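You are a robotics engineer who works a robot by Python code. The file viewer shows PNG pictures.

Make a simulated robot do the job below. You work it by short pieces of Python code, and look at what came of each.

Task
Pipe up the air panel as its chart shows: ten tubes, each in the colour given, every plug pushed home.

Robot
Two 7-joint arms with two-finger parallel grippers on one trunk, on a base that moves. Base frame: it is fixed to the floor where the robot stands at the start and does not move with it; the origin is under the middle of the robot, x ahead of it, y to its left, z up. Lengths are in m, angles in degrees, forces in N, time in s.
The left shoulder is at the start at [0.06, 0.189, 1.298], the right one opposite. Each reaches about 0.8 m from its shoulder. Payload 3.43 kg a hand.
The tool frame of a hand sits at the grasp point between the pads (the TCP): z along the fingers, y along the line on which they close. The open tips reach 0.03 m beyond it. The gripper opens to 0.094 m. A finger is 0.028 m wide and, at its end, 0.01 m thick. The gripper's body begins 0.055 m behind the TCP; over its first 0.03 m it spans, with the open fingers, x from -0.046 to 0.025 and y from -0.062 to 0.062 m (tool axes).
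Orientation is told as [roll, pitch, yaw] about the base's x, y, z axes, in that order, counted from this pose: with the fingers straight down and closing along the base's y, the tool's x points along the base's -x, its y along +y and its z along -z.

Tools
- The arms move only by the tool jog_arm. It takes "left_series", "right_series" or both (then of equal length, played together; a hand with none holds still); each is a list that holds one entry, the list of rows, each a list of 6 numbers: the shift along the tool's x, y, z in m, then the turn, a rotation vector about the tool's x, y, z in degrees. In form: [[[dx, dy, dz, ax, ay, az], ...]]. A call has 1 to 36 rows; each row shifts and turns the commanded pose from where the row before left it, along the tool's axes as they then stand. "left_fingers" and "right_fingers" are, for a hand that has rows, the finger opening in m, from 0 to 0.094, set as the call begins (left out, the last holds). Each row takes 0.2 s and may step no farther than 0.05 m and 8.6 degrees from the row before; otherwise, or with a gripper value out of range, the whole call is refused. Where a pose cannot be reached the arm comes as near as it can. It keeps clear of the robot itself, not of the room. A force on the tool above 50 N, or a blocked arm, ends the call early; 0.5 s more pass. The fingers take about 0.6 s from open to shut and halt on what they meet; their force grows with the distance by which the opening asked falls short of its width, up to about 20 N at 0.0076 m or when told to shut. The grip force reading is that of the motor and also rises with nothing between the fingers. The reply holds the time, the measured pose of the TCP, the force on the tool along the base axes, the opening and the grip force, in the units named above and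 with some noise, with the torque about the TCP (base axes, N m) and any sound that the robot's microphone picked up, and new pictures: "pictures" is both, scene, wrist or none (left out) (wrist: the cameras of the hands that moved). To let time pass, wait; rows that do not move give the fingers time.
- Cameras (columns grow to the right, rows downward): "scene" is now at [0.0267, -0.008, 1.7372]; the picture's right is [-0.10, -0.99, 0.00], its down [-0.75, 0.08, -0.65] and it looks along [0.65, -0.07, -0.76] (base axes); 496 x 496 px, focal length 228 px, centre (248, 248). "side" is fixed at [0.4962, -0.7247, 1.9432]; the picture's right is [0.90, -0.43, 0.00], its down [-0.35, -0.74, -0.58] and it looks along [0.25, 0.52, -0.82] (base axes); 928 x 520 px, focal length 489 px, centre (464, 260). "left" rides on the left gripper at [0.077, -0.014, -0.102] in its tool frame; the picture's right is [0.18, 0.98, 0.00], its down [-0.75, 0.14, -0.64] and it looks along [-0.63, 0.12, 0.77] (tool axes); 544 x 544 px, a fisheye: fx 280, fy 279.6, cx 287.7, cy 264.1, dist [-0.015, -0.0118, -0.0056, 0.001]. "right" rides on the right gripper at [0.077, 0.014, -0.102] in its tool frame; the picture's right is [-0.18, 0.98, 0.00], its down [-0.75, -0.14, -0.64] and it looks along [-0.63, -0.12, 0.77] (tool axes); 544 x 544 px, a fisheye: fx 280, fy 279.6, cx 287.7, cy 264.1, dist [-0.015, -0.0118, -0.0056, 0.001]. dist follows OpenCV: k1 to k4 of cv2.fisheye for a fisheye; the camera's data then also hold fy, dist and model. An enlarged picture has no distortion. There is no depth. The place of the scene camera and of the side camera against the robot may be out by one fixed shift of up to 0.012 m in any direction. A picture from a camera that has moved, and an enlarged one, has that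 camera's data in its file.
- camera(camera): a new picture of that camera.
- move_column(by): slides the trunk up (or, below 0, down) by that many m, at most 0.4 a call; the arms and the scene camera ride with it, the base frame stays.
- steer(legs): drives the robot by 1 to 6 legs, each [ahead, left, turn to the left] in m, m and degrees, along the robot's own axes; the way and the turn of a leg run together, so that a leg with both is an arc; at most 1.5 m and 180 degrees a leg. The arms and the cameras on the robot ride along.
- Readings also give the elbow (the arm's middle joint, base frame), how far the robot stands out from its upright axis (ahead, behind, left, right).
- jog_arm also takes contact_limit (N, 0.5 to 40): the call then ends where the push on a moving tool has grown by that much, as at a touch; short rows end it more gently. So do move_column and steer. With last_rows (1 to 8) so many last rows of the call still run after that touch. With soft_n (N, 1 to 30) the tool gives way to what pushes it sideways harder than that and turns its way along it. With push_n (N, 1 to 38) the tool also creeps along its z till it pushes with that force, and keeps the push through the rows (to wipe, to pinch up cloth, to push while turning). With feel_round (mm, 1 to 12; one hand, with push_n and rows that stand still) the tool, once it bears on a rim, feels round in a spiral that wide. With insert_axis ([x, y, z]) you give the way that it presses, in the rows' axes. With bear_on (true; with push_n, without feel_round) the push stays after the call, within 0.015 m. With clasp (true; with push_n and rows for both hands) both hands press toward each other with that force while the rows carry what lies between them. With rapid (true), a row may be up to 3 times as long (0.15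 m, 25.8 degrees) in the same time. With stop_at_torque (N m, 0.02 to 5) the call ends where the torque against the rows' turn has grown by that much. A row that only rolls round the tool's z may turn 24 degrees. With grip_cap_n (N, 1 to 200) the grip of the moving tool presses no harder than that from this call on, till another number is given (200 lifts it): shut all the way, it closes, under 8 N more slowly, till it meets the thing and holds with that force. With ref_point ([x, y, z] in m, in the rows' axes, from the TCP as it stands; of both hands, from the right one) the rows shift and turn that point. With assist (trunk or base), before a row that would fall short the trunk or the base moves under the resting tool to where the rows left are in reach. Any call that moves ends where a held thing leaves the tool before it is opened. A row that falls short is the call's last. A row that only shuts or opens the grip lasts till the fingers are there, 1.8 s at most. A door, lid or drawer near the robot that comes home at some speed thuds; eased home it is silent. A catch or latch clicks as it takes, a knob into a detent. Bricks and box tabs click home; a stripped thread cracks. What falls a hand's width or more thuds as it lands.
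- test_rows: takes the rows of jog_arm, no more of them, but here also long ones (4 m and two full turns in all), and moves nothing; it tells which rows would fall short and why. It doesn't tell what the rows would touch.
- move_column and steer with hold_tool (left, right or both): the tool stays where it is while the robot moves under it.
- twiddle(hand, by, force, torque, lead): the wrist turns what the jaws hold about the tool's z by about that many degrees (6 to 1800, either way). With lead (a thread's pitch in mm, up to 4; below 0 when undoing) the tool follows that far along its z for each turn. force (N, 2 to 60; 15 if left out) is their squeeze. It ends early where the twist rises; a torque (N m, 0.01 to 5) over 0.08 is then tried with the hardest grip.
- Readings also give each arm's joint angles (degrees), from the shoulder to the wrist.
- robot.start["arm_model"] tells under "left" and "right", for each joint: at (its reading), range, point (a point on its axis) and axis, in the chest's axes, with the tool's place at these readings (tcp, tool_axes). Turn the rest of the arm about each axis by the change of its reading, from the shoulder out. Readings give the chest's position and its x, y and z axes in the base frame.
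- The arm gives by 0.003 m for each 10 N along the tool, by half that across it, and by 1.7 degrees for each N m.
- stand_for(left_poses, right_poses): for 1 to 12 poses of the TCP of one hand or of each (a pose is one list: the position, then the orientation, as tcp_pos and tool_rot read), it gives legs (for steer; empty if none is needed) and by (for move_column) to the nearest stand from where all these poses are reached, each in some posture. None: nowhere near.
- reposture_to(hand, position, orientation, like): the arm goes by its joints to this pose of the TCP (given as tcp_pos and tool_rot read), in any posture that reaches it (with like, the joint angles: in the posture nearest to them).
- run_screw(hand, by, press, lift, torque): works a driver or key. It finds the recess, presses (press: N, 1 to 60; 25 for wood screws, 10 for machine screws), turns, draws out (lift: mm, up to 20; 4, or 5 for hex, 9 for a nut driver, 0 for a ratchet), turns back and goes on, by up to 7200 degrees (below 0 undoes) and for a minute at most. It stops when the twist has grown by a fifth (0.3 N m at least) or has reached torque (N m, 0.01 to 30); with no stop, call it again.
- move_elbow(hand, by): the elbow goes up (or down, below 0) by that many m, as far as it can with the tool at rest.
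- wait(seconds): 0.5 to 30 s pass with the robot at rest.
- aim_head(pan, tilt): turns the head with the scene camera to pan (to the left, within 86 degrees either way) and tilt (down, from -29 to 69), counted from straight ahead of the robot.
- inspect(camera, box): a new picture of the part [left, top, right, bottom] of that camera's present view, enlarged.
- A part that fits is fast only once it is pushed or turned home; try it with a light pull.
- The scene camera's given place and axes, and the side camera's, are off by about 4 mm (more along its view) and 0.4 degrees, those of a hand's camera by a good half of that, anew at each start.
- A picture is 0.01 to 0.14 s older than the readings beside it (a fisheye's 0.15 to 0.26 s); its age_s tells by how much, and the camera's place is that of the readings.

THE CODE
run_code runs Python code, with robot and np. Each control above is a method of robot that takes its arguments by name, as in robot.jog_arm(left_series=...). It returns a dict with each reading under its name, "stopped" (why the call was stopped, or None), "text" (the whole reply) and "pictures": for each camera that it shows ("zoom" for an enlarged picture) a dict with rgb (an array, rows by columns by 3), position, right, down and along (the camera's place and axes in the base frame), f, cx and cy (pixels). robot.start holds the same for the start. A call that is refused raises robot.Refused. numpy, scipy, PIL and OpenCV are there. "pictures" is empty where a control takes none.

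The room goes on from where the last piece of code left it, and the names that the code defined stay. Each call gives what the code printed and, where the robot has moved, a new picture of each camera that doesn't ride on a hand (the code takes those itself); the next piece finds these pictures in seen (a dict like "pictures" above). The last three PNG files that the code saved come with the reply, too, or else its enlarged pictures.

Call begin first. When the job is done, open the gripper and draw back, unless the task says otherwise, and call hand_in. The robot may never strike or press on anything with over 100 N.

Request:
begin()

```text
The code runs in /workdir/runs/start0.
clock: 0.0
left_tcp_pos: [0.2546, 0.3663, 1.2772]
left_tool_rot: [0.0, 0.0, 0.0]
left_wrist_force: [-1.0, 0.4, -0.2]
left_moment: [0.01, -0.01, 0.0]
left_finger_gap: 0.0941
left_grip_force: 0.0
left_joint angles: [42.4, 1.8, -7.1, 132.2, 0.0, 53.1, -42.4]
left_elbow: [0.0771, 0.2061, 1.6166]
right_tcp_pos: [0.332, -0.1077, 1.2698]
right_tool_rot: [-0.1, 0.0, 0.0]
right_wrist_force: [-0.1, 0.2, -0.6]
right_moment: [0.04, -0.02, 0.04]
right_finger_gap: 0.0939
right_grip_force: 0.0
right_joint angles: [-16.4, -0.5, 5.7, 122.2, 0.0, 52.6, 16.4]
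right_elbow: [0.1045, -0.1734, 1.6123]
trunk travel left (down, up): [-0.87, 0.12]
robot x, y, heading: [-0.0009, 0.0011, -0.1]
stands out: [0.381, 0.23, 0.428, 0.27]
chest position: [-0.0001, 0.0003, 1.2972]
chest axes: [[1.0, 0.0, -0.0005], [0.0, 1.0, -0.0005], [0.0005, 0.0005, 1.0]]
head pan, tilt: [-5.9, 49.2]
at 0 s; pictures: scene, side
```

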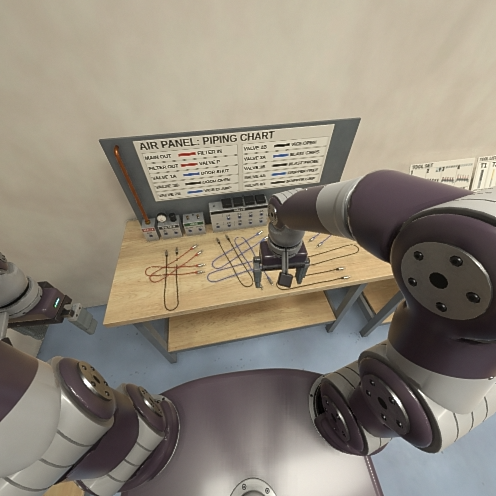

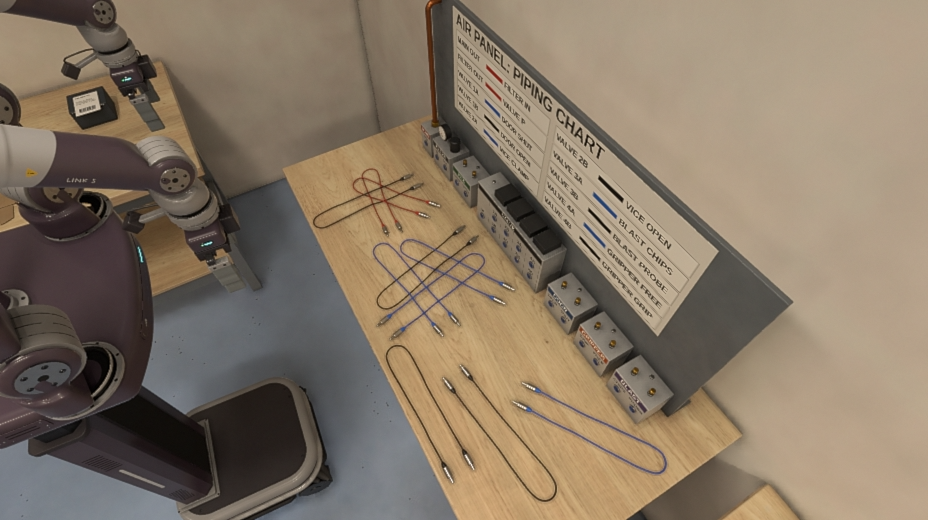

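```python
print(robot.start.keys())
import json
for k,v in robot.start.items():
    if k not in('pictures','text'): print(k, v)
print({k:{a:b for a,b in p.items() if a!='rgb'} for k,p in robot.start['pictures'].items()})
from PIL import Image
def save(p,name):
    Image.fromarray(p['rgb']).save(name)
r=robot.inspect(camera='scene',box=[125,115,345,215]); save(r['pictures']['zoom'],'a.png'); print(r['text'])
r=robot.inspect(camera='scene',box=[130,185,280,255]); save(r['pictures']['zoom'],'b.png')
r=robot.inspect(camera='side',box=[400,0,800,430]); save(r['pictures']['zoom'],'c.png')
```

```text
dict_keys(['stopped', 'text', 'clock', 'left_tcp_pos', 'left_tool_rot', 'left_wrist_force', 'left_moment', 'left_finger_gap', 'left_grip_force', 'left_joint angles', 'left_elbow', 'right_tcp_pos', 'right_tool_rot', 'right_wrist_force', 'right_moment', 'right_finger_gap', 'right_grip_force', 'right_joint angles', 'right_elbow', 'trunk travel left (down, up)', 'robot x, y, heading', 'stands out', 'chest position', 'chest axes', 'head pan, tilt', 'pictures', 'arm_model'])
stopped None
clock 0.0
left_tcp_pos [0.2546, 0.3663, 1.2772]
left_tool_rot [0.0, 0.0, 0.0]
left_wrist_force [-1.0, 0.4, -0.2]
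left_moment [0.01, -0.01, 0.0]
left_finger_gap 0.0941
left_grip_force 0.0
left_joint angles [42.4, 1.8, -7.1, 132.2, 0.0, 53.1, -42.4]
left_elbow [0.0771, 0.2061, 1.6166]
right_tcp_pos [0.332, -0.1077, 1.2698]
right_tool_rot [-0.1, 0.0, 0.0]
right_wrist_force [-0.1, 0.2, -0.6]
right_moment [0.04, -0.02, 0.04]
right_finger_gap 0.0939
right_grip_force 0.0
right_joint angles [-16.4, -0.5, 5.7, 122.2, 0.0, 52.6, 16.4]
right_elbow [0.1045, -0.1734, 1.6123]
trunk travel left (down, up) [-0.87, 0.12]
robot x, y, heading [-0.0009, 0.0011, -0.1]
stands out [0.381, 0.23, 0.428, 0.27]
chest position [-0.0001, 0.0003, 1.2972]
chest axes [[1.0, 0.0, -0.0005], [0.0, 1.0, -0.0005], [0.0005, 0.0005, 1.0]]
head pan, tilt [-5.9, 49.2]
arm_model {'left': {'at': [42.44, 1.85, -7.14, 132.24, -0.01, 53.06, -42.44], 'range': [[-129.0, 129.0], [-18.0, 155.0], [-26.0, 95.0], [2.0, 147.0], [-164.0, 164.0], [-115.0, 55.0], [-172.0, 172.0]], 'point': [[0.0594, 0.1882, -0.0995], [0.0594, 0.1881, 0.0005], [0.0631, 0.1915, 0.1592], [0.0777, 0.2048, 0.3205], [0.1441, 0.2656, 0.2963], [0.2526, 0.3648, 0.1858], [0.2527, 0.3649, 0.1158]], 'axis': [[-0.0005, -0.0005, 1.0], [-0.6748, 0.738, 0.0001], [-0.6748, 0.738, 0.0001], [-0.6748, 0.738, 0.0001], [-0.5901, -0.5396, 0.6005], [-0.6748, 0.738, 0.0001], [-0.0004, -0.0005, 1.0]], 'slides': [False, False, False, False, False, False, False], 'tcp': [0.2527, 0.365, -0.0192], 'tool_axes': [[-1.0, 0.0, -0.0004], [0.0, 1.0, 0.0005], [0.0004, 0.0005, -1.0]]}, 'right': {'at': [-16.45, -0.54, 5.75, 122.17, 0.0, 52.63, 16.45], 'range': [[-129.0, 129.0], [-18.0, 155.0], [-26.0, 95.0], [2.0, 147.0], [-164.0, 164.0], [-115.0, 55.0], [-172.0, 172.0]], 'point': [[0.0594, -0.1895, -0.0997], [0.0594, -0.1895, 0.0003], [0.0578, -0.19, 0.1591], [0.1047, -0.1763, 0.3141], [0.1909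, -0.1508, 0.2891], [0.3311, -0.1094, 0.1776], [0.3311, -0.1093, 0.1076]], 'axis': [[0.0005, 0.0005, -1.0], [-0.2831, 0.9591, 0.0004], [-0.2831, 0.9591, 0.0004], [-0.2831, 0.9591, 0.0004], [0.7624, 0.2253, -0.6066], [-0.2832, 0.9591, 0.0003], [0.0005, 0.0005, -1.0]], 'slides': [False, False, False, False, False, False, False], 'tcp': [0.3312, -0.1093, -0.0274], 'tool_axes': [[-1.0, 0.0, -0.0005], [0.0, 1.0, 0.0005], [0.0005, 0.0005, -1.0]]}}
{'scene': {'position': array([ 0.0267, -0.008 ,  1.7372]), 'right': array([-1.034e-01, -9.946e-01,  6.000e-04]), 'down': array([-0.7534,  0.0779, -0.6529]), 'along': array([ 0.6494, -0.0679, -0.7574]), 'f': 228.2, 'cx': 248.0, 'cy': 248.0, 'age_s': 0.013}, 'right': {'position': array([ 0.255 , -0.0921,  1.3724]), 'right': array([ 1.839e-01,  9.829e-01, -7.000e-04]), 'down': array([ 0.7538, -0.1406,  0.6418]), 'along': array([ 0.6307, -0.1186, -0.7669]), 'f': 280.0, 'cx': 287.7, 'cy': 264.1, 'fy': 279.6, 'dist': array([-0.015 , -0.0118, -0.0056,  0.001 ]), 'model': 'fisheye', 'age_s': 0.23}, 'left': {'position': array([0.1774, 0.3531, 1.3779]), 'right': array([-0.1845,  0.9828,  0.0014]), 'down': array([0.755 , 0.1409, 0.6403]), 'along': array([ 0.6291,  0.1192, -0.7681]), 'f': 280.0, 'cx': 287.7, 'cy': 264.1, 'fy': 279.6, 'dist': array([-0.015 , -0.0118, -0.0056,  0.001 ]), 'model': 'fisheye', 'age_s': 0.174}, 'side': {'position': array([ 0.4962, -0.7247,  1.9432]), 'right': array([ 0.9044, -0.4267,  0.    ]), 'down': array([-0.3484, -0.7385, -0.5773]), 'along': array([ 0.2463,  0.5221, -0.8165]), 'f': 489.2, 'cx': 464.0, 'cy': 260.0, 'age_s': 0.043}}
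2.26 times; it has an f, cx and cy of its own
at 0 s; pictures: a.png, b.png, c.png
```

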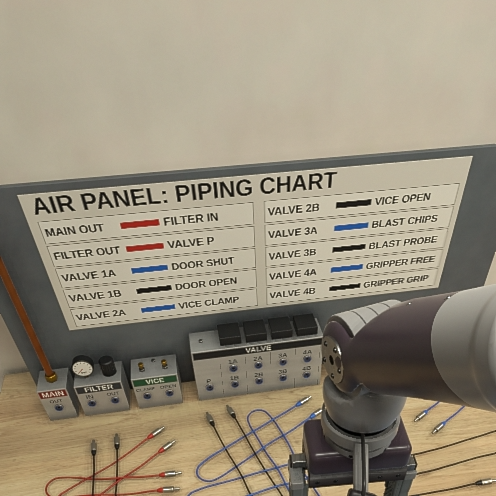

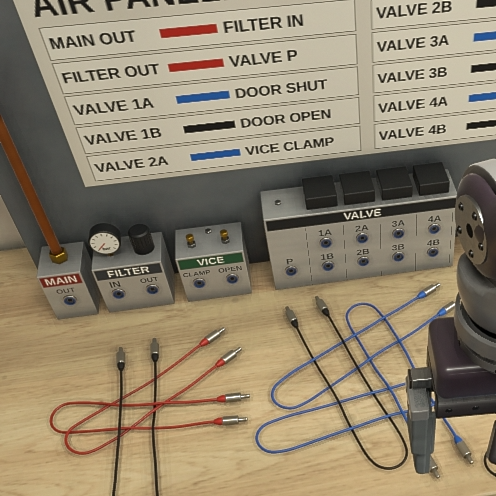

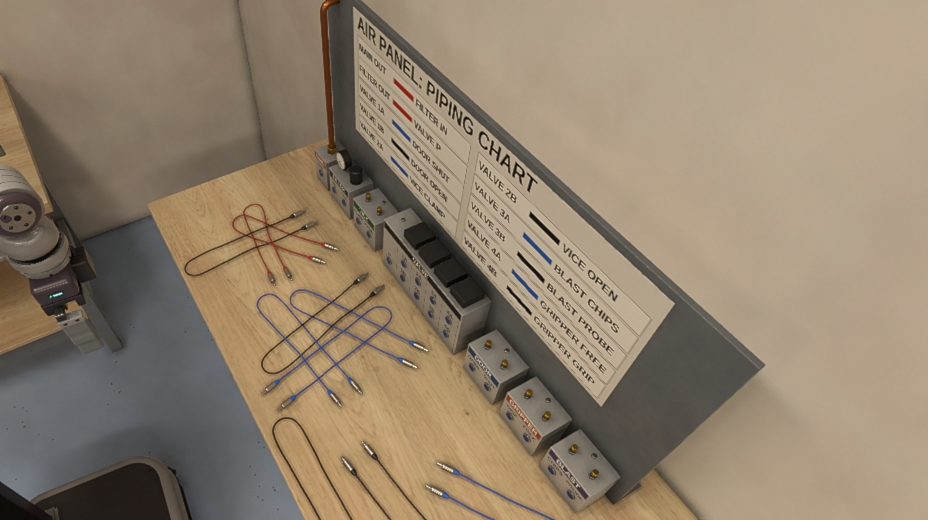

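```python
import time, cv2, os
from scipy.spatial.transform import Rotation as Rot
np.set_printoptions(precision=4,suppress=True,linewidth=150)
def ray(p,u,v):
    if p.get('model')=='fisheye':
        K=np.array([[p['f'],0,p['cx']],[0,p['fy'],p['cy']],[0,0,1.]])
        x,y=cv2.fisheye.undistortPoints(np.array([[[u,v]]],float),K,np.array(p['dist'],float))[0,0]
    else:
        x=(u-p['cx'])/p['f']; y=(v-p['cy'])/p.get('fy',p['f'])
    d=np.array(p['right'])*x+np.array(p['down'])*y+np.array(p['along'])
    return np.array(p['position'],float), d/np.linalg.norm(d)
def proj(p,X):
    X=np.atleast_2d(np.array(X,float))-np.array(p['position'])
    x=X@np.array(p['right']);y=X@np.array(p['down']);z=X@np.array(p['along'])
    if p.get('model')=='fisheye':
        r=np.hypot(x,y)+1e-12; th=np.arctan2(r,z); k=p['dist']
        td=th*(1+k[0]*th**2+k[1]*th**4+k[2]*th**6+k[3]*th**8)
        out=np.stack([p['f']*td*x/r+p['cx'],p['fy']*td*y/r+p['cy']],1)
    else:
        out=np.stack([p['f']*x/z+p['cx'],p.get('fy',p['f'])*y/z+p['cy']],1)
    return out[0] if len(out)==1 else out
def onz(p,u,v,z):
    o,d=ray(p,u,v); return o+d*(z-o[2])/d[2]
def onplane(p,u,v,P0,n):
    o,d=ray(p,u,v); n=np.array(n); return o+d*((np.array(P0)-o)@n)/(d@n)
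def tri(*obs):
    A=np.zeros((3,3));b=np.zeros(3);rs=[]
    for p,u,v in obs:
        o,d=ray(p,u,v);M=np.eye(3)-np.outer(d,d);A+=M;b+=M@o;rs.append((o,M))
    X=np.linalg.solve(A,b)
    return X,[round(float(np.linalg.norm(M@(X-o))),4) for o,M in rs]
def zoom(cam,box,name=None):
    p=robot.inspect(camera=cam,box=[int(b) for b in box])['pictures']['zoom']
    if name: save(p,name)
    return p
z1=zoom('side',[290,140,510,270],'a.png')
z2=zoom('side',[340,215,560,350],'b.png')
z3=zoom('side',[370,330,700,515],'c.png')
print({a:b for a,b in z1.items() if a!='rgb'})
```

```text
{'position': array([ 0.4962, -0.7247,  1.9432]), 'right': array([ 0.9044, -0.4267,  0.    ]), 'down': array([-0.3484, -0.7385, -0.5773]), 'along': array([ 0.2463,  0.5221, -0.8165]), 'f': 1956.9, 'cx': 720.0, 'cy': 480.0, 'age_s': 0.043}
at 0 s; pictures: a.png, b.png, c.png
```

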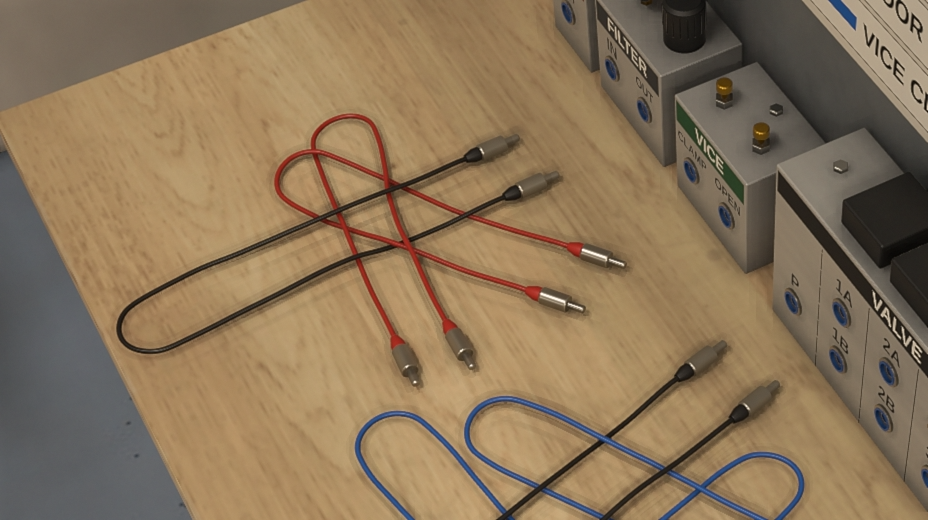

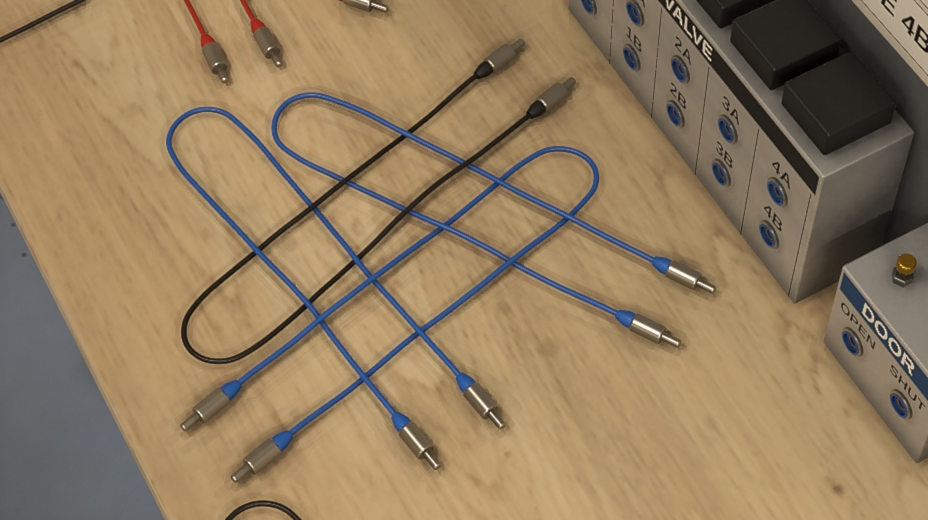

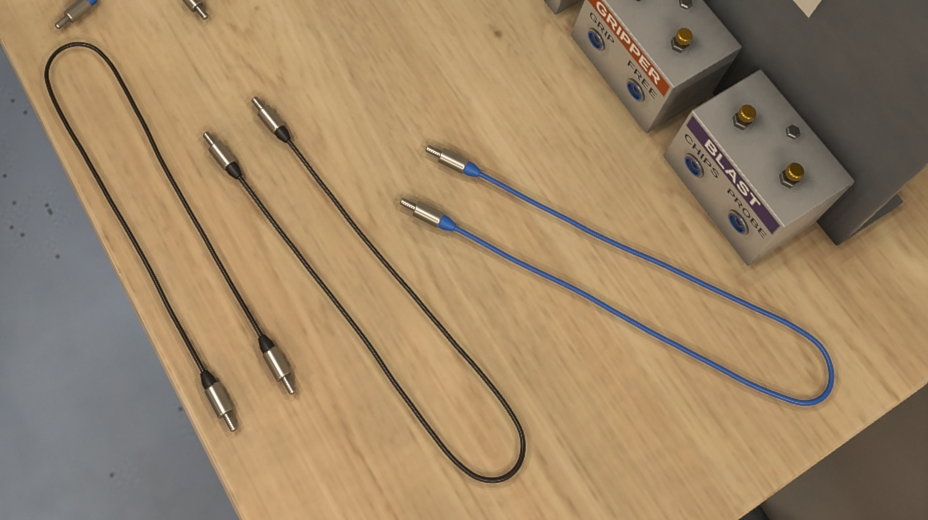

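```python
s1=zoom('scene',[130,185,280,255],'a.png')
print({a:b for a,b in s1.items() if a!='rgb'})
pairs={'red tip1':((224,329),z1,(626,265)),'red tip2':((241,348),z1,(585,310)),'red3':((250,396),z1,(473,369)),'red4':((248,420),z1,(418,387)),
'P':((291,270),z1,(792,301)),'1A':((326,242),z1,(841,312)),'1B':((328,266),z1,(838,360)),'CLAMP':((199,283),z1,(690,170)),'OPEN':((232,278),z1,(727,215)),'FIN':((118,293),z1,(611,69)),'FOUT':((152,289),z1,(644,109)),'4A':((433,229),z2,(778,191)),'4B':((432,252),z2,(769,234))}
for k,(a,z,b) in pairs.items():
    print(k,*tri((s1,*a),(z,*b)))
```

```text
{'position': array([ 0.0267, -0.008 ,  1.7372]), 'right': array([-0.1034, -0.9946,  0.0006]), 'down': array([-0.7534,  0.0779, -0.6529]), 'along': array([ 0.6494, -0.0679, -0.7574]), 'f': 754.7, 'cx': 390.2, 'cy': 340.6, 'age_s': 0.013}
red tip1 [0.8413 0.1728 0.8531] [0.0052, 0.0052]
red tip2 [0.7967 0.1445 0.8553] [0.0047, 0.0047]
red3 [0.704  0.1293 0.8541] [0.0046, 0.0046]
red4 [0.6631 0.1319 0.8523] [0.0049, 0.0049]
P [0.9219 0.0617 0.8917] [0.0038, 0.0038]
1A [0.9268 0.0017 0.9417] [0.0037, 0.0037]
1B [0.9275 0.002  0.8897] [0.004, 0.004]
CLAMP [0.9107 0.2086 0.8893] [0.0046, 0.0046]
OPEN [0.9163 0.1565 0.8893] [0.0043, 0.0043]
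FIN [0.9014 0.3339 0.8884] [0.004, 0.004]
FOUT [0.9061 0.2822 0.8882] [0.0048, 0.0048]
4A [ 0.9425 -0.1705  0.9394] [0.0035, 0.0035]
4B [ 0.9417 -0.1709  0.8902] [0.0033, 0.0033]
at 0 s; pictures: a.png
```

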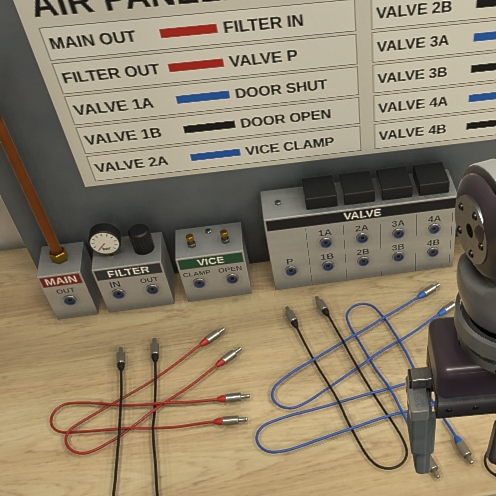

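```python
r=robot.camera(camera='right'); save(r['pictures']['right'],'a.png')
zoom('side',[150,150,310,310],'b.png')
r=robot.camera(camera='left'); save(r['pictures']['left'],'c.png')
```

```text
at 0 s; pictures: a.png, b.png, c.png
```

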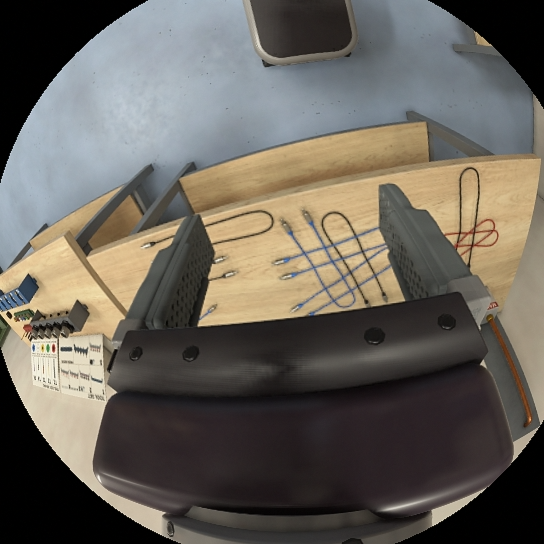

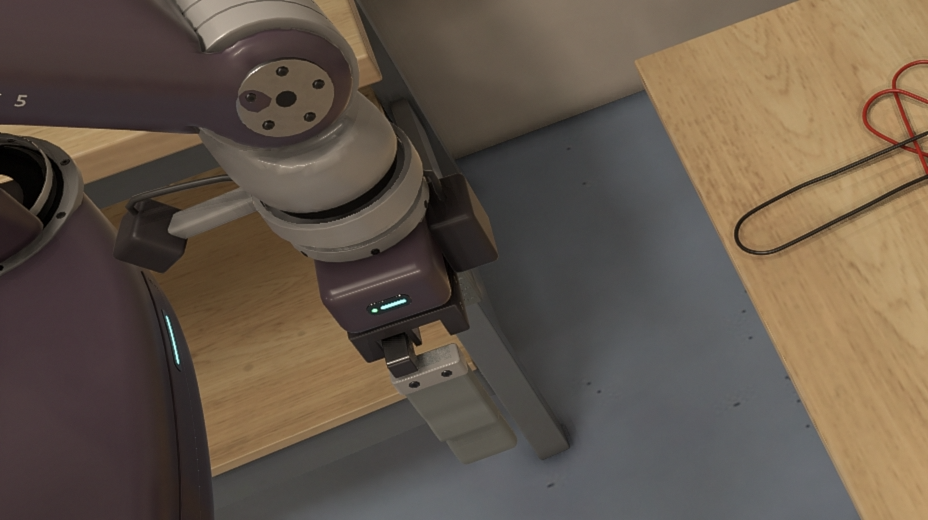

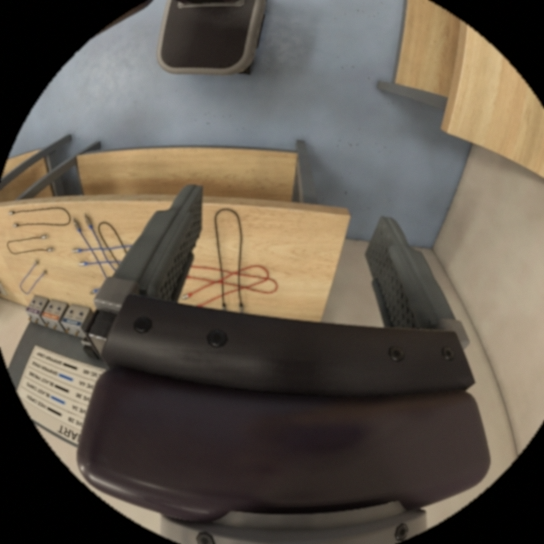

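```python
ZT=0.848
def ortho(pics,x0,x1,y0,y1,z,res=0.001):
    # image: up = +x, left = +y
    H=int(round((x1-x0)/res));W=int(round((y1-y0)/res))
    xs=x1-(np.arange(H)+.5)*res; ys=y1-(np.arange(W)+.5)*res
    X,Y=np.meshgrid(xs,ys,indexing='ij'); P=np.stack([X.ravel(),Y.ravel(),np.full(X.size,z)],1)
    out=np.zeros((H,W,3),np.uint8)
    for p in pics:
        uv=proj(p,P).reshape(H,W,2).astype(np.float32)-0.5
        h,w=p['rgb'].shape[:2]
        m=(uv[...,0]>=0)&(uv[...,0]<w-1)&(uv[...,1]>=0)&(uv[...,1]<h-1)&(((P-p['position'])@p['along']).reshape(H,W)>0)
        im=cv2.remap(p['rgb'],uv[...,0],uv[...,1],cv2.INTER_LINEAR)
        out[m]=im[m]
    return out
def grid(im,x0,x1,y0,y1,res,step=0.1):
    im=im.copy()
    for x in np.arange(np.ceil(x0/step)*step,x1,step):
        v=int((x1-x)/res); cv2.line(im,(0,v),(12,v),(0,255,0),1); cv2.putText(im,'%.2f'%x,(14,v+4),0,0.4,(0,255,0),1)
        for y in np.arange(np.ceil(y0/step)*step,y1,step):
            u=int((y1-y)/res); cv2.drawMarker(im,(u,v),(0,255,0),cv2.MARKER_CROSS,5,1)
    for y in np.arange(np.ceil(y0/step)*step,y1,step):
        u=int((y1-y)/res); cv2.putText(im,'%.2f'%y,(u-14,12),0,0.4,(0,255,0),1)
    return im
def sidepics():
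    return [robot.camera(camera='side')['pictures']['side']]+[zoom('side',b) for b in ([270,110,590,290],[320,230,640,410],[380,340,760,520])]
def benchmap(name='map.png',pics=None):
    pics=pics or sidepics()
    im=ortho(pics,0.42,1.08,-0.75,0.55,ZT+0.004)
    Image.fromarray(grid(im,0.42,1.08,-0.75,0.55,0.001)).save(name)
    return pics
sp0=benchmap()
```

```text
at 0 s; pictures: map.png
```

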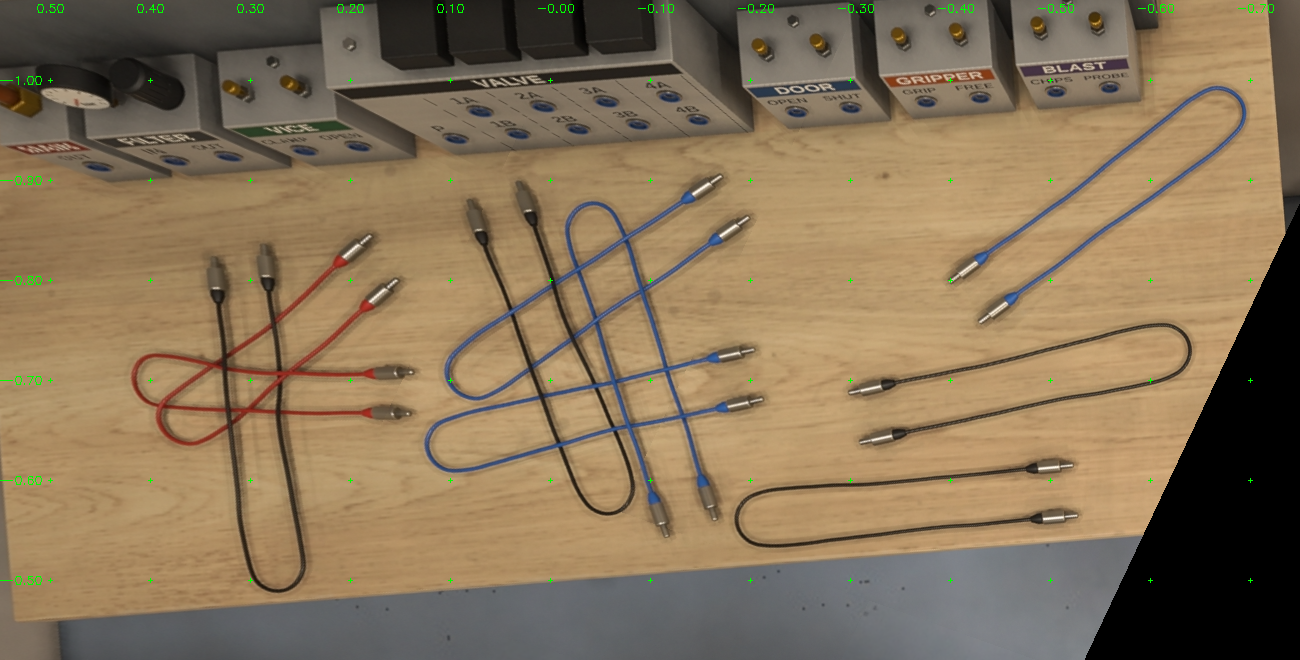

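```python
pr=robot.camera(camera='right')['pictures']['right']; pl=robot.camera(camera='left')['pictures']['left']
sc=robot.camera(camera='scene')['pictures']['scene']; sd=sp0[0]
print('shelf front-left corner',tri((pr,428,123),(pl,298,153),(sc,168,351)))
print('shelf front-right corner',tri((pr,180,178),(pl,77,156),(sc,335,320)))
print('table corner',tri((pr,540,156),(pl,350,210),(sc,103,324),(sd,284,168)))
print('base front-left',tri((pr,350,52),(pl,248,68),(sd,295,381)))
print('base front-right',tri((pr,264,58),(pl,162,66),(sd,326,472)))
print('leg foot',tri((pr,410,112),(pl,300,141),(sc,174,363)))
a=zoom('side',[170,360,370,520],'a.png')
b=zoom('scene',[90,270,400,400],'b.png')
c=zoom('side',[410,100,630,330],'c.png')
```

```text
shelf front-left corner (array([0.5157, 0.4543, 0.2457]), [0.0098, 0.0089, 0.014])
shelf front-right corner (array([ 0.6124, -0.6703,  0.214 ]), [0.007, 0.0022, 0.0058])
table corner (array([0.4528, 0.5466, 0.8364]), [0.0083, 0.0106, 0.0093, 0.0118])
base front-left (array([0.1965, 0.1878, 0.1297]), [0.0074, 0.0126, 0.014])
base front-right (array([ 0.1962, -0.1834,  0.1561]), [0.0224, 0.0145, 0.0319])
leg foot (array([ 0.5166,  0.4762, -0.0066]), [0.0076, 0.0048, 0.0123])
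at 0 s; pictures: a.png, b.png, c.png
```

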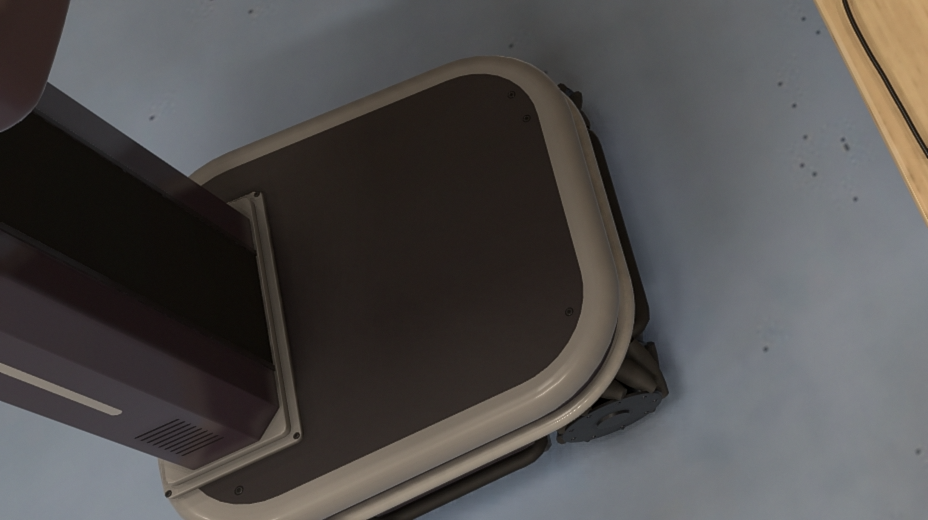

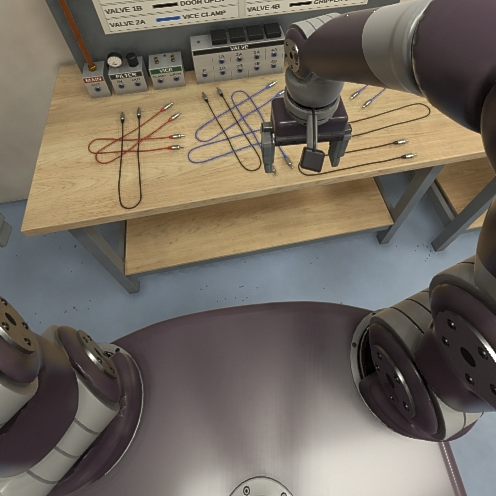

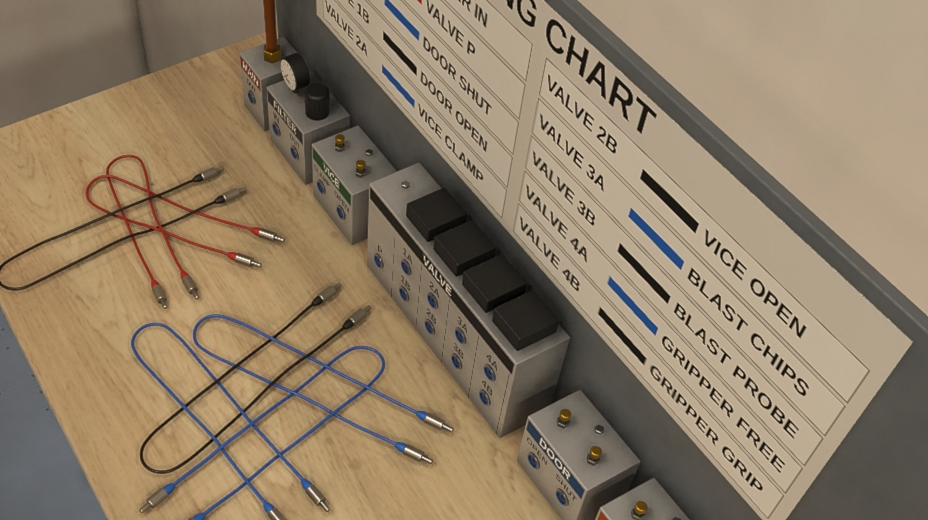

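```python
R0=np.diag([-1.,1,-1])
def Rof(rpy): return Rot.from_euler('xyz',rpy,degrees=True).as_matrix()@R0
def rpyof(R): return Rot.from_matrix(R@R0).as_euler('xyz',degrees=True)
S={}
def upd(r):
    S.update({k:v for k,v in r.items() if k not in('pictures',)}); return r
upd(robot.start)
def pose(h='right'): return np.array(S[h+'_tcp_pos'],float),Rof(S[h+'_tool_rot'])
AM=robot.start['arm_model']
def fk_chest(h,q,allp=False):
    m=AM[h]; R=np.eye(3); t=np.zeros(3); pts=[]; axs=[]
    for i in range(7):
        a=np.array(m['axis'][i]);a=a/np.linalg.norm(a); p=np.array(m['point'][i])
        pts.append(R@p+t); axs.append(R@a)
        Ri=Rot.from_rotvec(a*np.radians(q[i]-m['at'][i])).as_matrix()
        t=R@(p-Ri@p)+t; R=R@Ri
    P=R@np.array(m['tcp'])+t; T=R@np.array(m['tool_axes']).T
    return (P,T,np.array(pts),np.array(axs)) if allp else (P,T)
def chest(): return np.array(S['chest position']),np.array(S['chest axes']).T
def fk(h,q,ch=None):
    c,C=ch or chest(); P,T=fk_chest(h,q); return c+C@P,C@T
def ik(h,P,R,q0=None,ch=None,iters=150,margin=3):
    c,C=ch or chest(); P=C.T@(np.array(P)-c); R=C.T@R
    rg=np.array(AM[h]['range']); q=np.array(q0 if q0 is not None else S[h+'_joint angles'],float)
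    for it in range(iters):
        p,T,pts,axs=fk_chest(h,q,True)
        e=np.r_[P-p,0.2*Rot.from_matrix(R@T.T).as_rotvec()]
        if np.linalg.norm(e)<2e-4: break
        J=np.vstack([np.cross(axs,p-pts).T,0.2*axs.T])
        act=np.ones(7)
        for k in range(3):
            Jw=J*act; dq=np.degrees(Jw.T@np.linalg.solve(Jw@Jw.T+1e-4*np.eye(6),e))
            bad=((q<=rg[:,0]+margin+1e-6)&(dq<0))|((q>=rg[:,1]-margin-1e-6)&(dq>0))
            if not bad.any(): break
            act[bad]=0
        dq*=min(1,10/(np.abs(dq).max()+1e-9)); q=np.clip(q+dq,rg[:,0]+margin,rg[:,1]-margin)
    return q,np.linalg.norm(e)
def mkrows(P0,Ra,wps,step=0.04,astep=7.5):
    rows=[];P=np.array(P0,float);R=Ra
    for wp in wps:
        P1,R1=np.array(wp[0],float),wp[1]; st=wp[2] if len(wp)>2 else step
        rv=Rot.from_matrix(R.T@R1).as_rotvec()
        n=int(max(1,np.ceil(np.linalg.norm(P1-P)/st),np.ceil(np.degrees(np.linalg.norm(rv))/astep)))
        dP=(P1-P)/n; dR=Rot.from_rotvec(rv/n).as_matrix()
        for i in range(n):
            rows.append([float(x) for x in np.r_[R.T@dP,np.degrees(rv/n)]]); R=R@dR
        P=P1
    return rows
def brief(h='right'):
    return '%s t=%.1f pos%s rot%s F%s gap %.4f grip %.1f q%s stop=%s'%(h,S['clock'],S[h+'_tcp_pos'],S[h+'_tool_rot'],S[h+'_wrist_force'],S[h+'_finger_gap'],S[h+'_grip_force'],S[h+'_joint angles'],S['stopped'])
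print(fk('right',S['right_joint angles']))
for i in range(4):
    r=upd(robot.wait(seconds=0.5)); print(brief())
print(r['text'])
```

```text
(array([ 0.3312, -0.1092,  1.2696]), array([[-1.    ,  0.    ,  0.0002],
       [-0.    ,  1.    ,  0.    ],
       [-0.0002,  0.    , -1.    ]]))
right t=0.5 pos[0.3318, -0.1076, 1.2701] rot[-0.2, 0.1, 0.0] F[0.5, -0.3, -0.2] gap 0.0939 grip 0.1 q[-16.5, -0.5, 5.7, 122.1, 0.0, 52.7, 16.5] stop=None
right t=1.0 pos[0.3322, -0.1073, 1.2698] rot[-0.2, 0.1, 0.0] F[-0.9, 0.4, -0.3] gap 0.0939 grip 0.0 q[-16.5, -0.5, 5.7, 122.1, 0.0, 52.7, 16.6] stop=None
right t=1.5 pos[0.3322, -0.1073, 1.2698] rot[-0.2, 0.1, 0.0] F[1.1, 0.1, 0.6] gap 0.0939 grip 0.1 q[-16.5, -0.5, 5.7, 122.1, 0.0, 52.7, 16.6] stop=None
right t=2.0 pos[0.3322, -0.1073, 1.2698] rot[-0.2, 0.1, 0.0] F[-0.3, -1.0, -0.4] gap 0.0939 grip 0.0 q[-16.5, -0.5, 5.7, 122.1, 0.0, 52.7, 16.6] stop=None
clock: 2.0
left_tcp_pos: [0.2539, 0.3671, 1.2774]
left_tool_rot: [-0.1, 0.1, 0.0]
left_wrist_force: [-0.4, 0.4, -0.4]
left_mean force: [0.05, 0.23, 0.08]
left_moment: [0.01, -0.01, 0.0]
left_finger_gap: 0.0941
left_grip_force: 0.0
left_joint angles: [42.5, 1.8, -7.2, 132.3, 0.0, 53.2, -42.5]
left_elbow: [0.0776, 0.2049, 1.6186]
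right_tcp_pos: [0.3322, -0.1073, 1.2698]
right_tool_rot: [-0.2, 0.1, 0.0]
right_wrist_force: [-0.3, -1.0, -0.4]
right_mean force: [-0.3, 0.02, 0.11]
right_moment: [0.02, -0.01, -0.01]
right_finger_gap: 0.0939
right_grip_force: 0.0
right_joint angles: [-16.5, -0.5, 5.7, 122.1, 0.0, 52.7, 16.6]
right_elbow: [0.1057, -0.1752, 1.6085]
trunk travel left (down, up): [-0.87, 0.12]
robot x, y, heading: [-0.0009, 0.0011, -0.1]
stands out: [0.382, 0.23, 0.428, 0.27]
chest position: [-0.0001, 0.0003, 1.2972]
chest axes: [[1.0, 0.0, -0.0005], [0.0, 1.0, -0.0005], [0.0005, 0.0005, 1.0]]
head pan, tilt: [-5.9, 49.2]
at 2 s; pictures: scene, side
```

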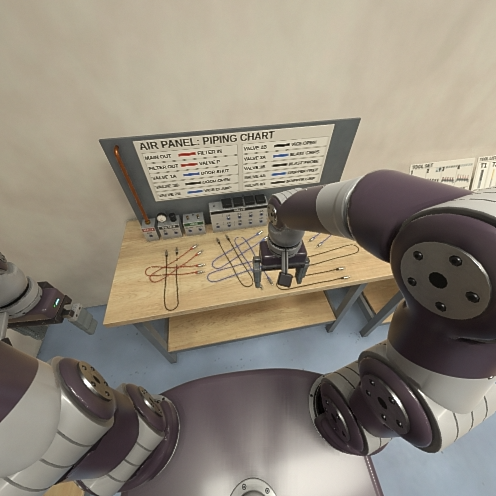

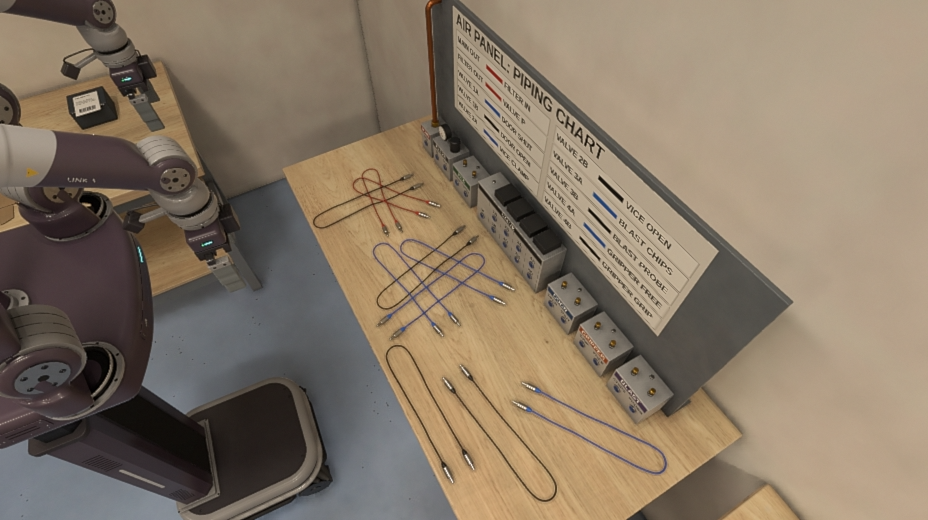

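```python
def Rg(yaw,tilt): return Rof([0,-tilt,yaw])
import itertools
t0=time.time()
for cz in (1.2,1.3,1.38):
  ch=(np.array([0.25,0,cz]),np.eye(3))
  print('chest z',cz)
  for P in ([0.55,-0.19],[0.65,-0.19],[0.75,-0.19],[0.85,-0.19],[0.65,0.05],[0.8,0.05],[0.65,-0.45],[0.8,-0.45]):
    s=''
    for yaw in range(-180,181,30):
        q,e=ik('right',[P[0],P[1],0.875],Rg(yaw,25),[0,30,30,70,0,30,np.clip(-yaw,-150,150)],ch,iters=60)
        if e>1e-3: q,e=ik('right',[P[0],P[1],0.875],Rg(yaw,25),[0,30,30,70,0,30,np.clip(yaw,-150,150)],ch,iters=60)
        s+=' %4d%s'%(yaw,'+' if e<1e-3 else '.')
    print(P,s)
print(time.time()-t0)
```

```text
chest z 1.2
[0.55, -0.19]  -180. -150+ -120+  -90+  -60+  -30.    0+   30.   60+   90+  120+  150+  180.
[0.65, -0.19]  -180. -150+ -120+  -90+  -60+  -30+    0+   30+   60+   90+  120+  150+  180.
[0.75, -0.19]  -180. -150. -120+  -90+  -60+  -30+    0+   30+   60+   90+  120+  150.  180.
[0.85, -0.19]  -180. -150. -120.  -90.  -60+  -30+    0+   30+   60+   90.  120.  150.  180.
[0.65, 0.05]  -180. -150. -120.  -90+  -60+  -30+    0+   30+   60+   90+  120+  150+  180.
[0.8, 0.05]  -180. -150. -120.  -90.  -60.  -30+    0+   30+   60+   90+  120.  150.  180.
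[0.65, -0.45]  -180. -150+ -120+  -90+  -60+  -30+    0+   30+   60+   90.  120.  150.  180.
[0.8, -0.45]  -180. -150. -120.  -90+  -60+  -30+    0+   30+   60.   90.  120.  150.  180.
chest z 1.3
[0.55, -0.19]  -180. -150. -120+  -90+  -60.  -30.    0+   30.   60.   90+  120+  150.  180.
[0.65, -0.19]  -180. -150+ -120+  -90+  -60+  -30+    0+   30+   60+   90+  120+  150+  180.
[0.75, -0.19]  -180. -150. -120+  -90+  -60+  -30+    0+   30+   60+   90+  120+  150.  180.
[0.85, -0.19]  -180. -150. -120.  -90.  -60+  -30+    0+   30+   60+   90.  120.  150.  180.
[0.65, 0.05]  -180. -150. -120.  -90+  -60+  -30+    0+   30+   60+   90+  120+  150+  180.
[0.8, 0.05]  -180. -150. -120.  -90.  -60.  -30+    0+   30+   60+   90+  120.  150.  180.
[0.65, -0.45]  -180. -150+ -120+  -90+  -60+  -30+    0+   30+   60+   90+  120.  150.  180.
[0.8, -0.45]  -180. -150. -120.  -90+  -60+  -30+    0+   30+   60.   90.  120.  150.  180.
chest z 1.38
[0.55, -0.19]  -180. -150+ -120+  -90+  -60.  -30.    0+   30.   60.   90+  120+  150+  180.
[0.65, -0.19]  -180. -150+ -120+  -90+  -60+  -30+    0+   30+   60+   90+  120+  150+  180.
[0.75, -0.19]  -180. -150. -120.  -90+  -60+  -30+    0+   30+   60+   90+  120.  150.  180.
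[0.85, -0.19]  -180. -150. -120.  -90.  -60.  -30+    0+   30+   60.   90.  120.  150.  180.
[0.65, 0.05]  -180. -150. -120.  -90+  -60+  -30+    0+   30+   60+   90+  120+  150+  180.
[0.8, 0.05]  -180. -150. -120.  -90.  -60.  -30.    0+   30+   60+   90.  120.  150.  180.
[0.65, -0.45]  -180. -150+ -120+  -90+  -60+  -30+    0+   30+   60+   90.  120.  150.  180.
[0.8, -0.45]  -180. -150. -120.  -90.  -60+  -30+    0+   30.   60.   90.  120.  150.  180.
11.474570035934448
at 2 s; pictures: none, as the robot has not moved
```

```python
r=upd(robot.steer(legs=[[0,0,4.4],[0.24,0.08,0]]))
print(r['text'])
```

```text
clock: 5.0
left_tcp_pos: [0.4578, 0.4823, 1.2774]
left_tool_rot: [-0.1, 0.0, 4.4]
left_wrist_force: [0.5, 0.9, 0.3]
left_moment: [0.02, -0.05, 0.01]
left_finger_gap: 0.0941
left_grip_force: 0.0
left_joint angles: [42.4, 1.9, -7.1, 132.2, 0.0, 53.1, -42.4]
left_elbow: [0.2959, 0.3094, 1.6135]
right_tcp_pos: [0.5745, 0.0154, 1.27]
right_tool_rot: [-0.1, 0.1, 4.6]
right_wrist_force: [-0.8, -0.2, 0.4]
right_moment: [-0.01, 0.01, -0.02]
right_finger_gap: 0.0939
right_grip_force: 0.0
right_joint angles: [-16.4, -0.5, 5.7, 122.1, 0.0, 52.7, 16.5]
right_elbow: [0.3501, -0.0714, 1.613]
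trunk travel left (down, up): [-0.87, 0.12]
robot x, y, heading: [0.2327, 0.0957, 4.5]
stands out: [0.381, 0.265, 0.428, 0.27]
chest position: [0.2338, 0.098, 1.2964]
chest axes: [[0.997, 0.078, -0.0004], [-0.078, 0.997, -0.0005], [0.0003, 0.0006, 1.0]]
head pan, tilt: [-5.9, 49.2]
at 5 s; pictures: scene, side
```

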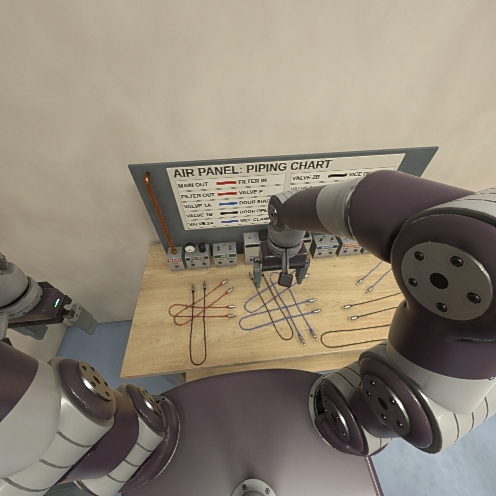

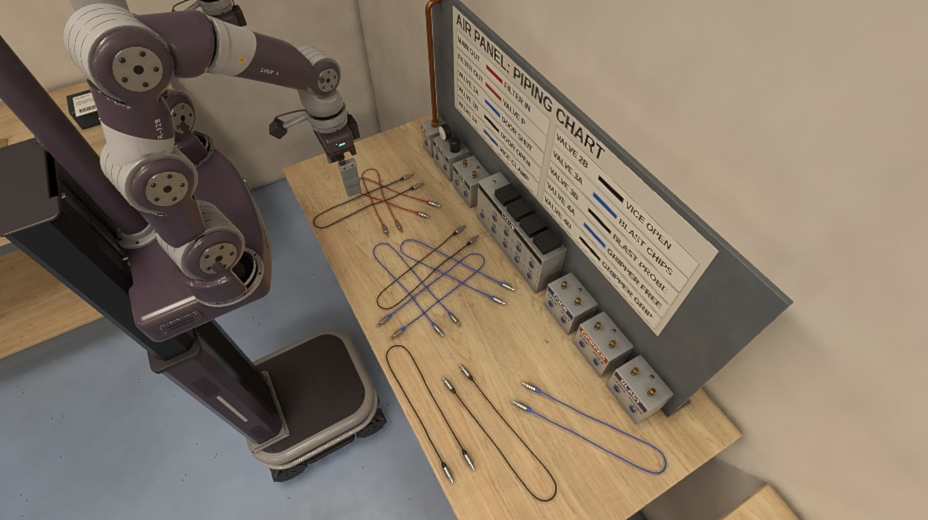

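```python
def go(wps,h='right',fingers=None,step=0.04,astep=7.5,test=True,still=0,quiet=False,**kw):
    if isinstance(wps,tuple): wps=[wps]
    P,R=pose(h); rows=mkrows(P,R,wps,step,astep)+[[0.]*6]*still
    if test:
        t=robot.test_rows(**{h+'_series':[rows[:36]]})
        if not okrows(t): 
            print('TEST:',t['text'][:600]); raise RuntimeError('unreachable')
    for i in range(0,len(rows),36):
        a={h+'_series':[rows[i:i+36]]}
        if fingers is not None: a[h+'_fingers']=fingers
        r=upd(robot.jog_arm(**a,**kw))
        if r['stopped']: break
    if not quiet: print(brief(h))
    return r
P,R=pose()
t=robot.test_rows(right_series=[mkrows(P,R,[([0.74,-0.03,1.02],Rg(4.4,30))])]); print(t)
t=robot.test_rows(right_series=[mkrows(P,R,[([1.24,-0.03,1.02],Rg(4.4,30))])]); print(t)
```

```text
{'stopped': None, 'text': 'every row is in reach', 'every row is in reach': '', 'pictures': {}}
{'stopped': None, 'text': 'right hand would fall short: row 11, 12, 13, 14, 15, 16, 17, 18 (row 11: joint 6 at its end (1 is at the shoulder); short by 0.042 m and 2.0 degrees; no clear posture reaches the last pose from here; it does with the base 0.3 m ahead and 0.0 to the left; with assist the robot looks for a place from which the rows are in reach)', 'right hand would fall short': 'row 11, 12, 13, 14, 15, 16, 17, 18 (row 11: joint 6 at its end (1 is at the shoulder); short by 0.042 m and 2.0 degrees; no clear posture reaches the last pose from here; it does with the base 0.3 m ahead and 0.0 to the left; with assist the robot looks for a place from which the rows are in reach)', 'pictures': {}}
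at 5 s; pictures: scene, side
```

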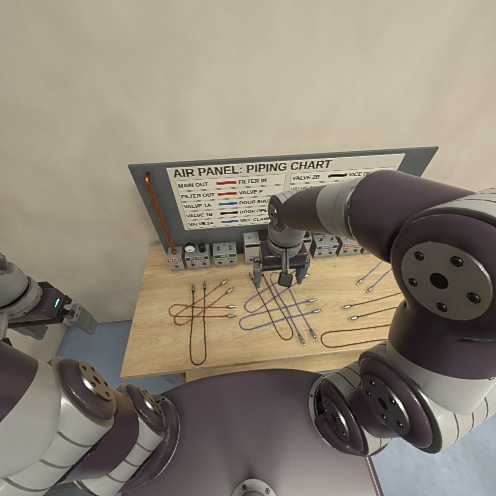

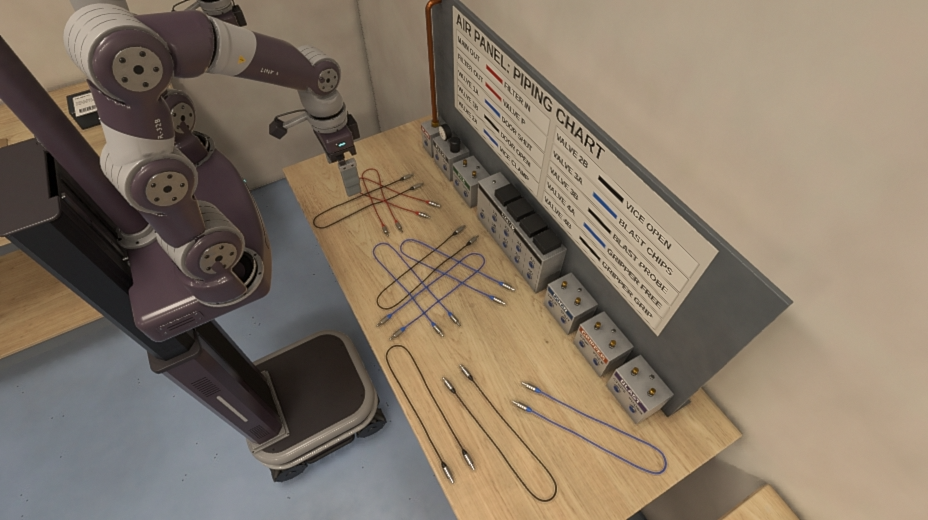

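```python
def okrows(t): return 'every row is in reach' in t['text']
go(([0.78,-0.06,0.99],Rg(4.4,35)))
def wpic(h='right'):
    return robot.camera(camera=h)['pictures'][h]
def saverot(p,name): Image.fromarray(p['rgb'][::-1,::-1]).save(name)
w=wpic(); save(w,'a.png')
z=zoom('right',[170,120,400,350],'b.png')
print({a:b for a,b in z.items() if a!='rgb'}); print({a:b for a,b in w.items() if a!='rgb'})
```

```text
right t=8.1 pos[0.7772, -0.062, 0.9894] rot[0.0, -35.0, 4.4] F[0.6, -0.5, 0.8] gap 0.0939 grip 0.0 q[2.2, 13.6, 96.3, 36.7, -37.7, -2.1, 36.0] stop=None
{'position': array([ 0.657 , -0.0572,  1.0296]), 'right': array([0.0755, 0.9916, 0.1048]), 'down': array([ 0.2583, -0.1209,  0.9584]), 'along': array([ 0.9631, -0.0453, -0.2654]), 'f': 556.3, 'cx': 279.1, 'cy': 348.5, 'age_s': 0.231}
{'position': array([ 0.657 , -0.0572,  1.0296]), 'right': array([0.0755, 0.9916, 0.1048]), 'down': array([ 0.2583, -0.1209,  0.9584]), 'along': array([ 0.9631, -0.0453, -0.2654]), 'f': 280.0, 'cx': 287.7, 'cy': 264.1, 'fy': 279.6, 'dist': array([-0.015 , -0.0118, -0.0056,  0.001 ]), 'model': 'fisheye', 'age_s': 0.231}
at 8 s; pictures: scene, side, a.png, b.png
```

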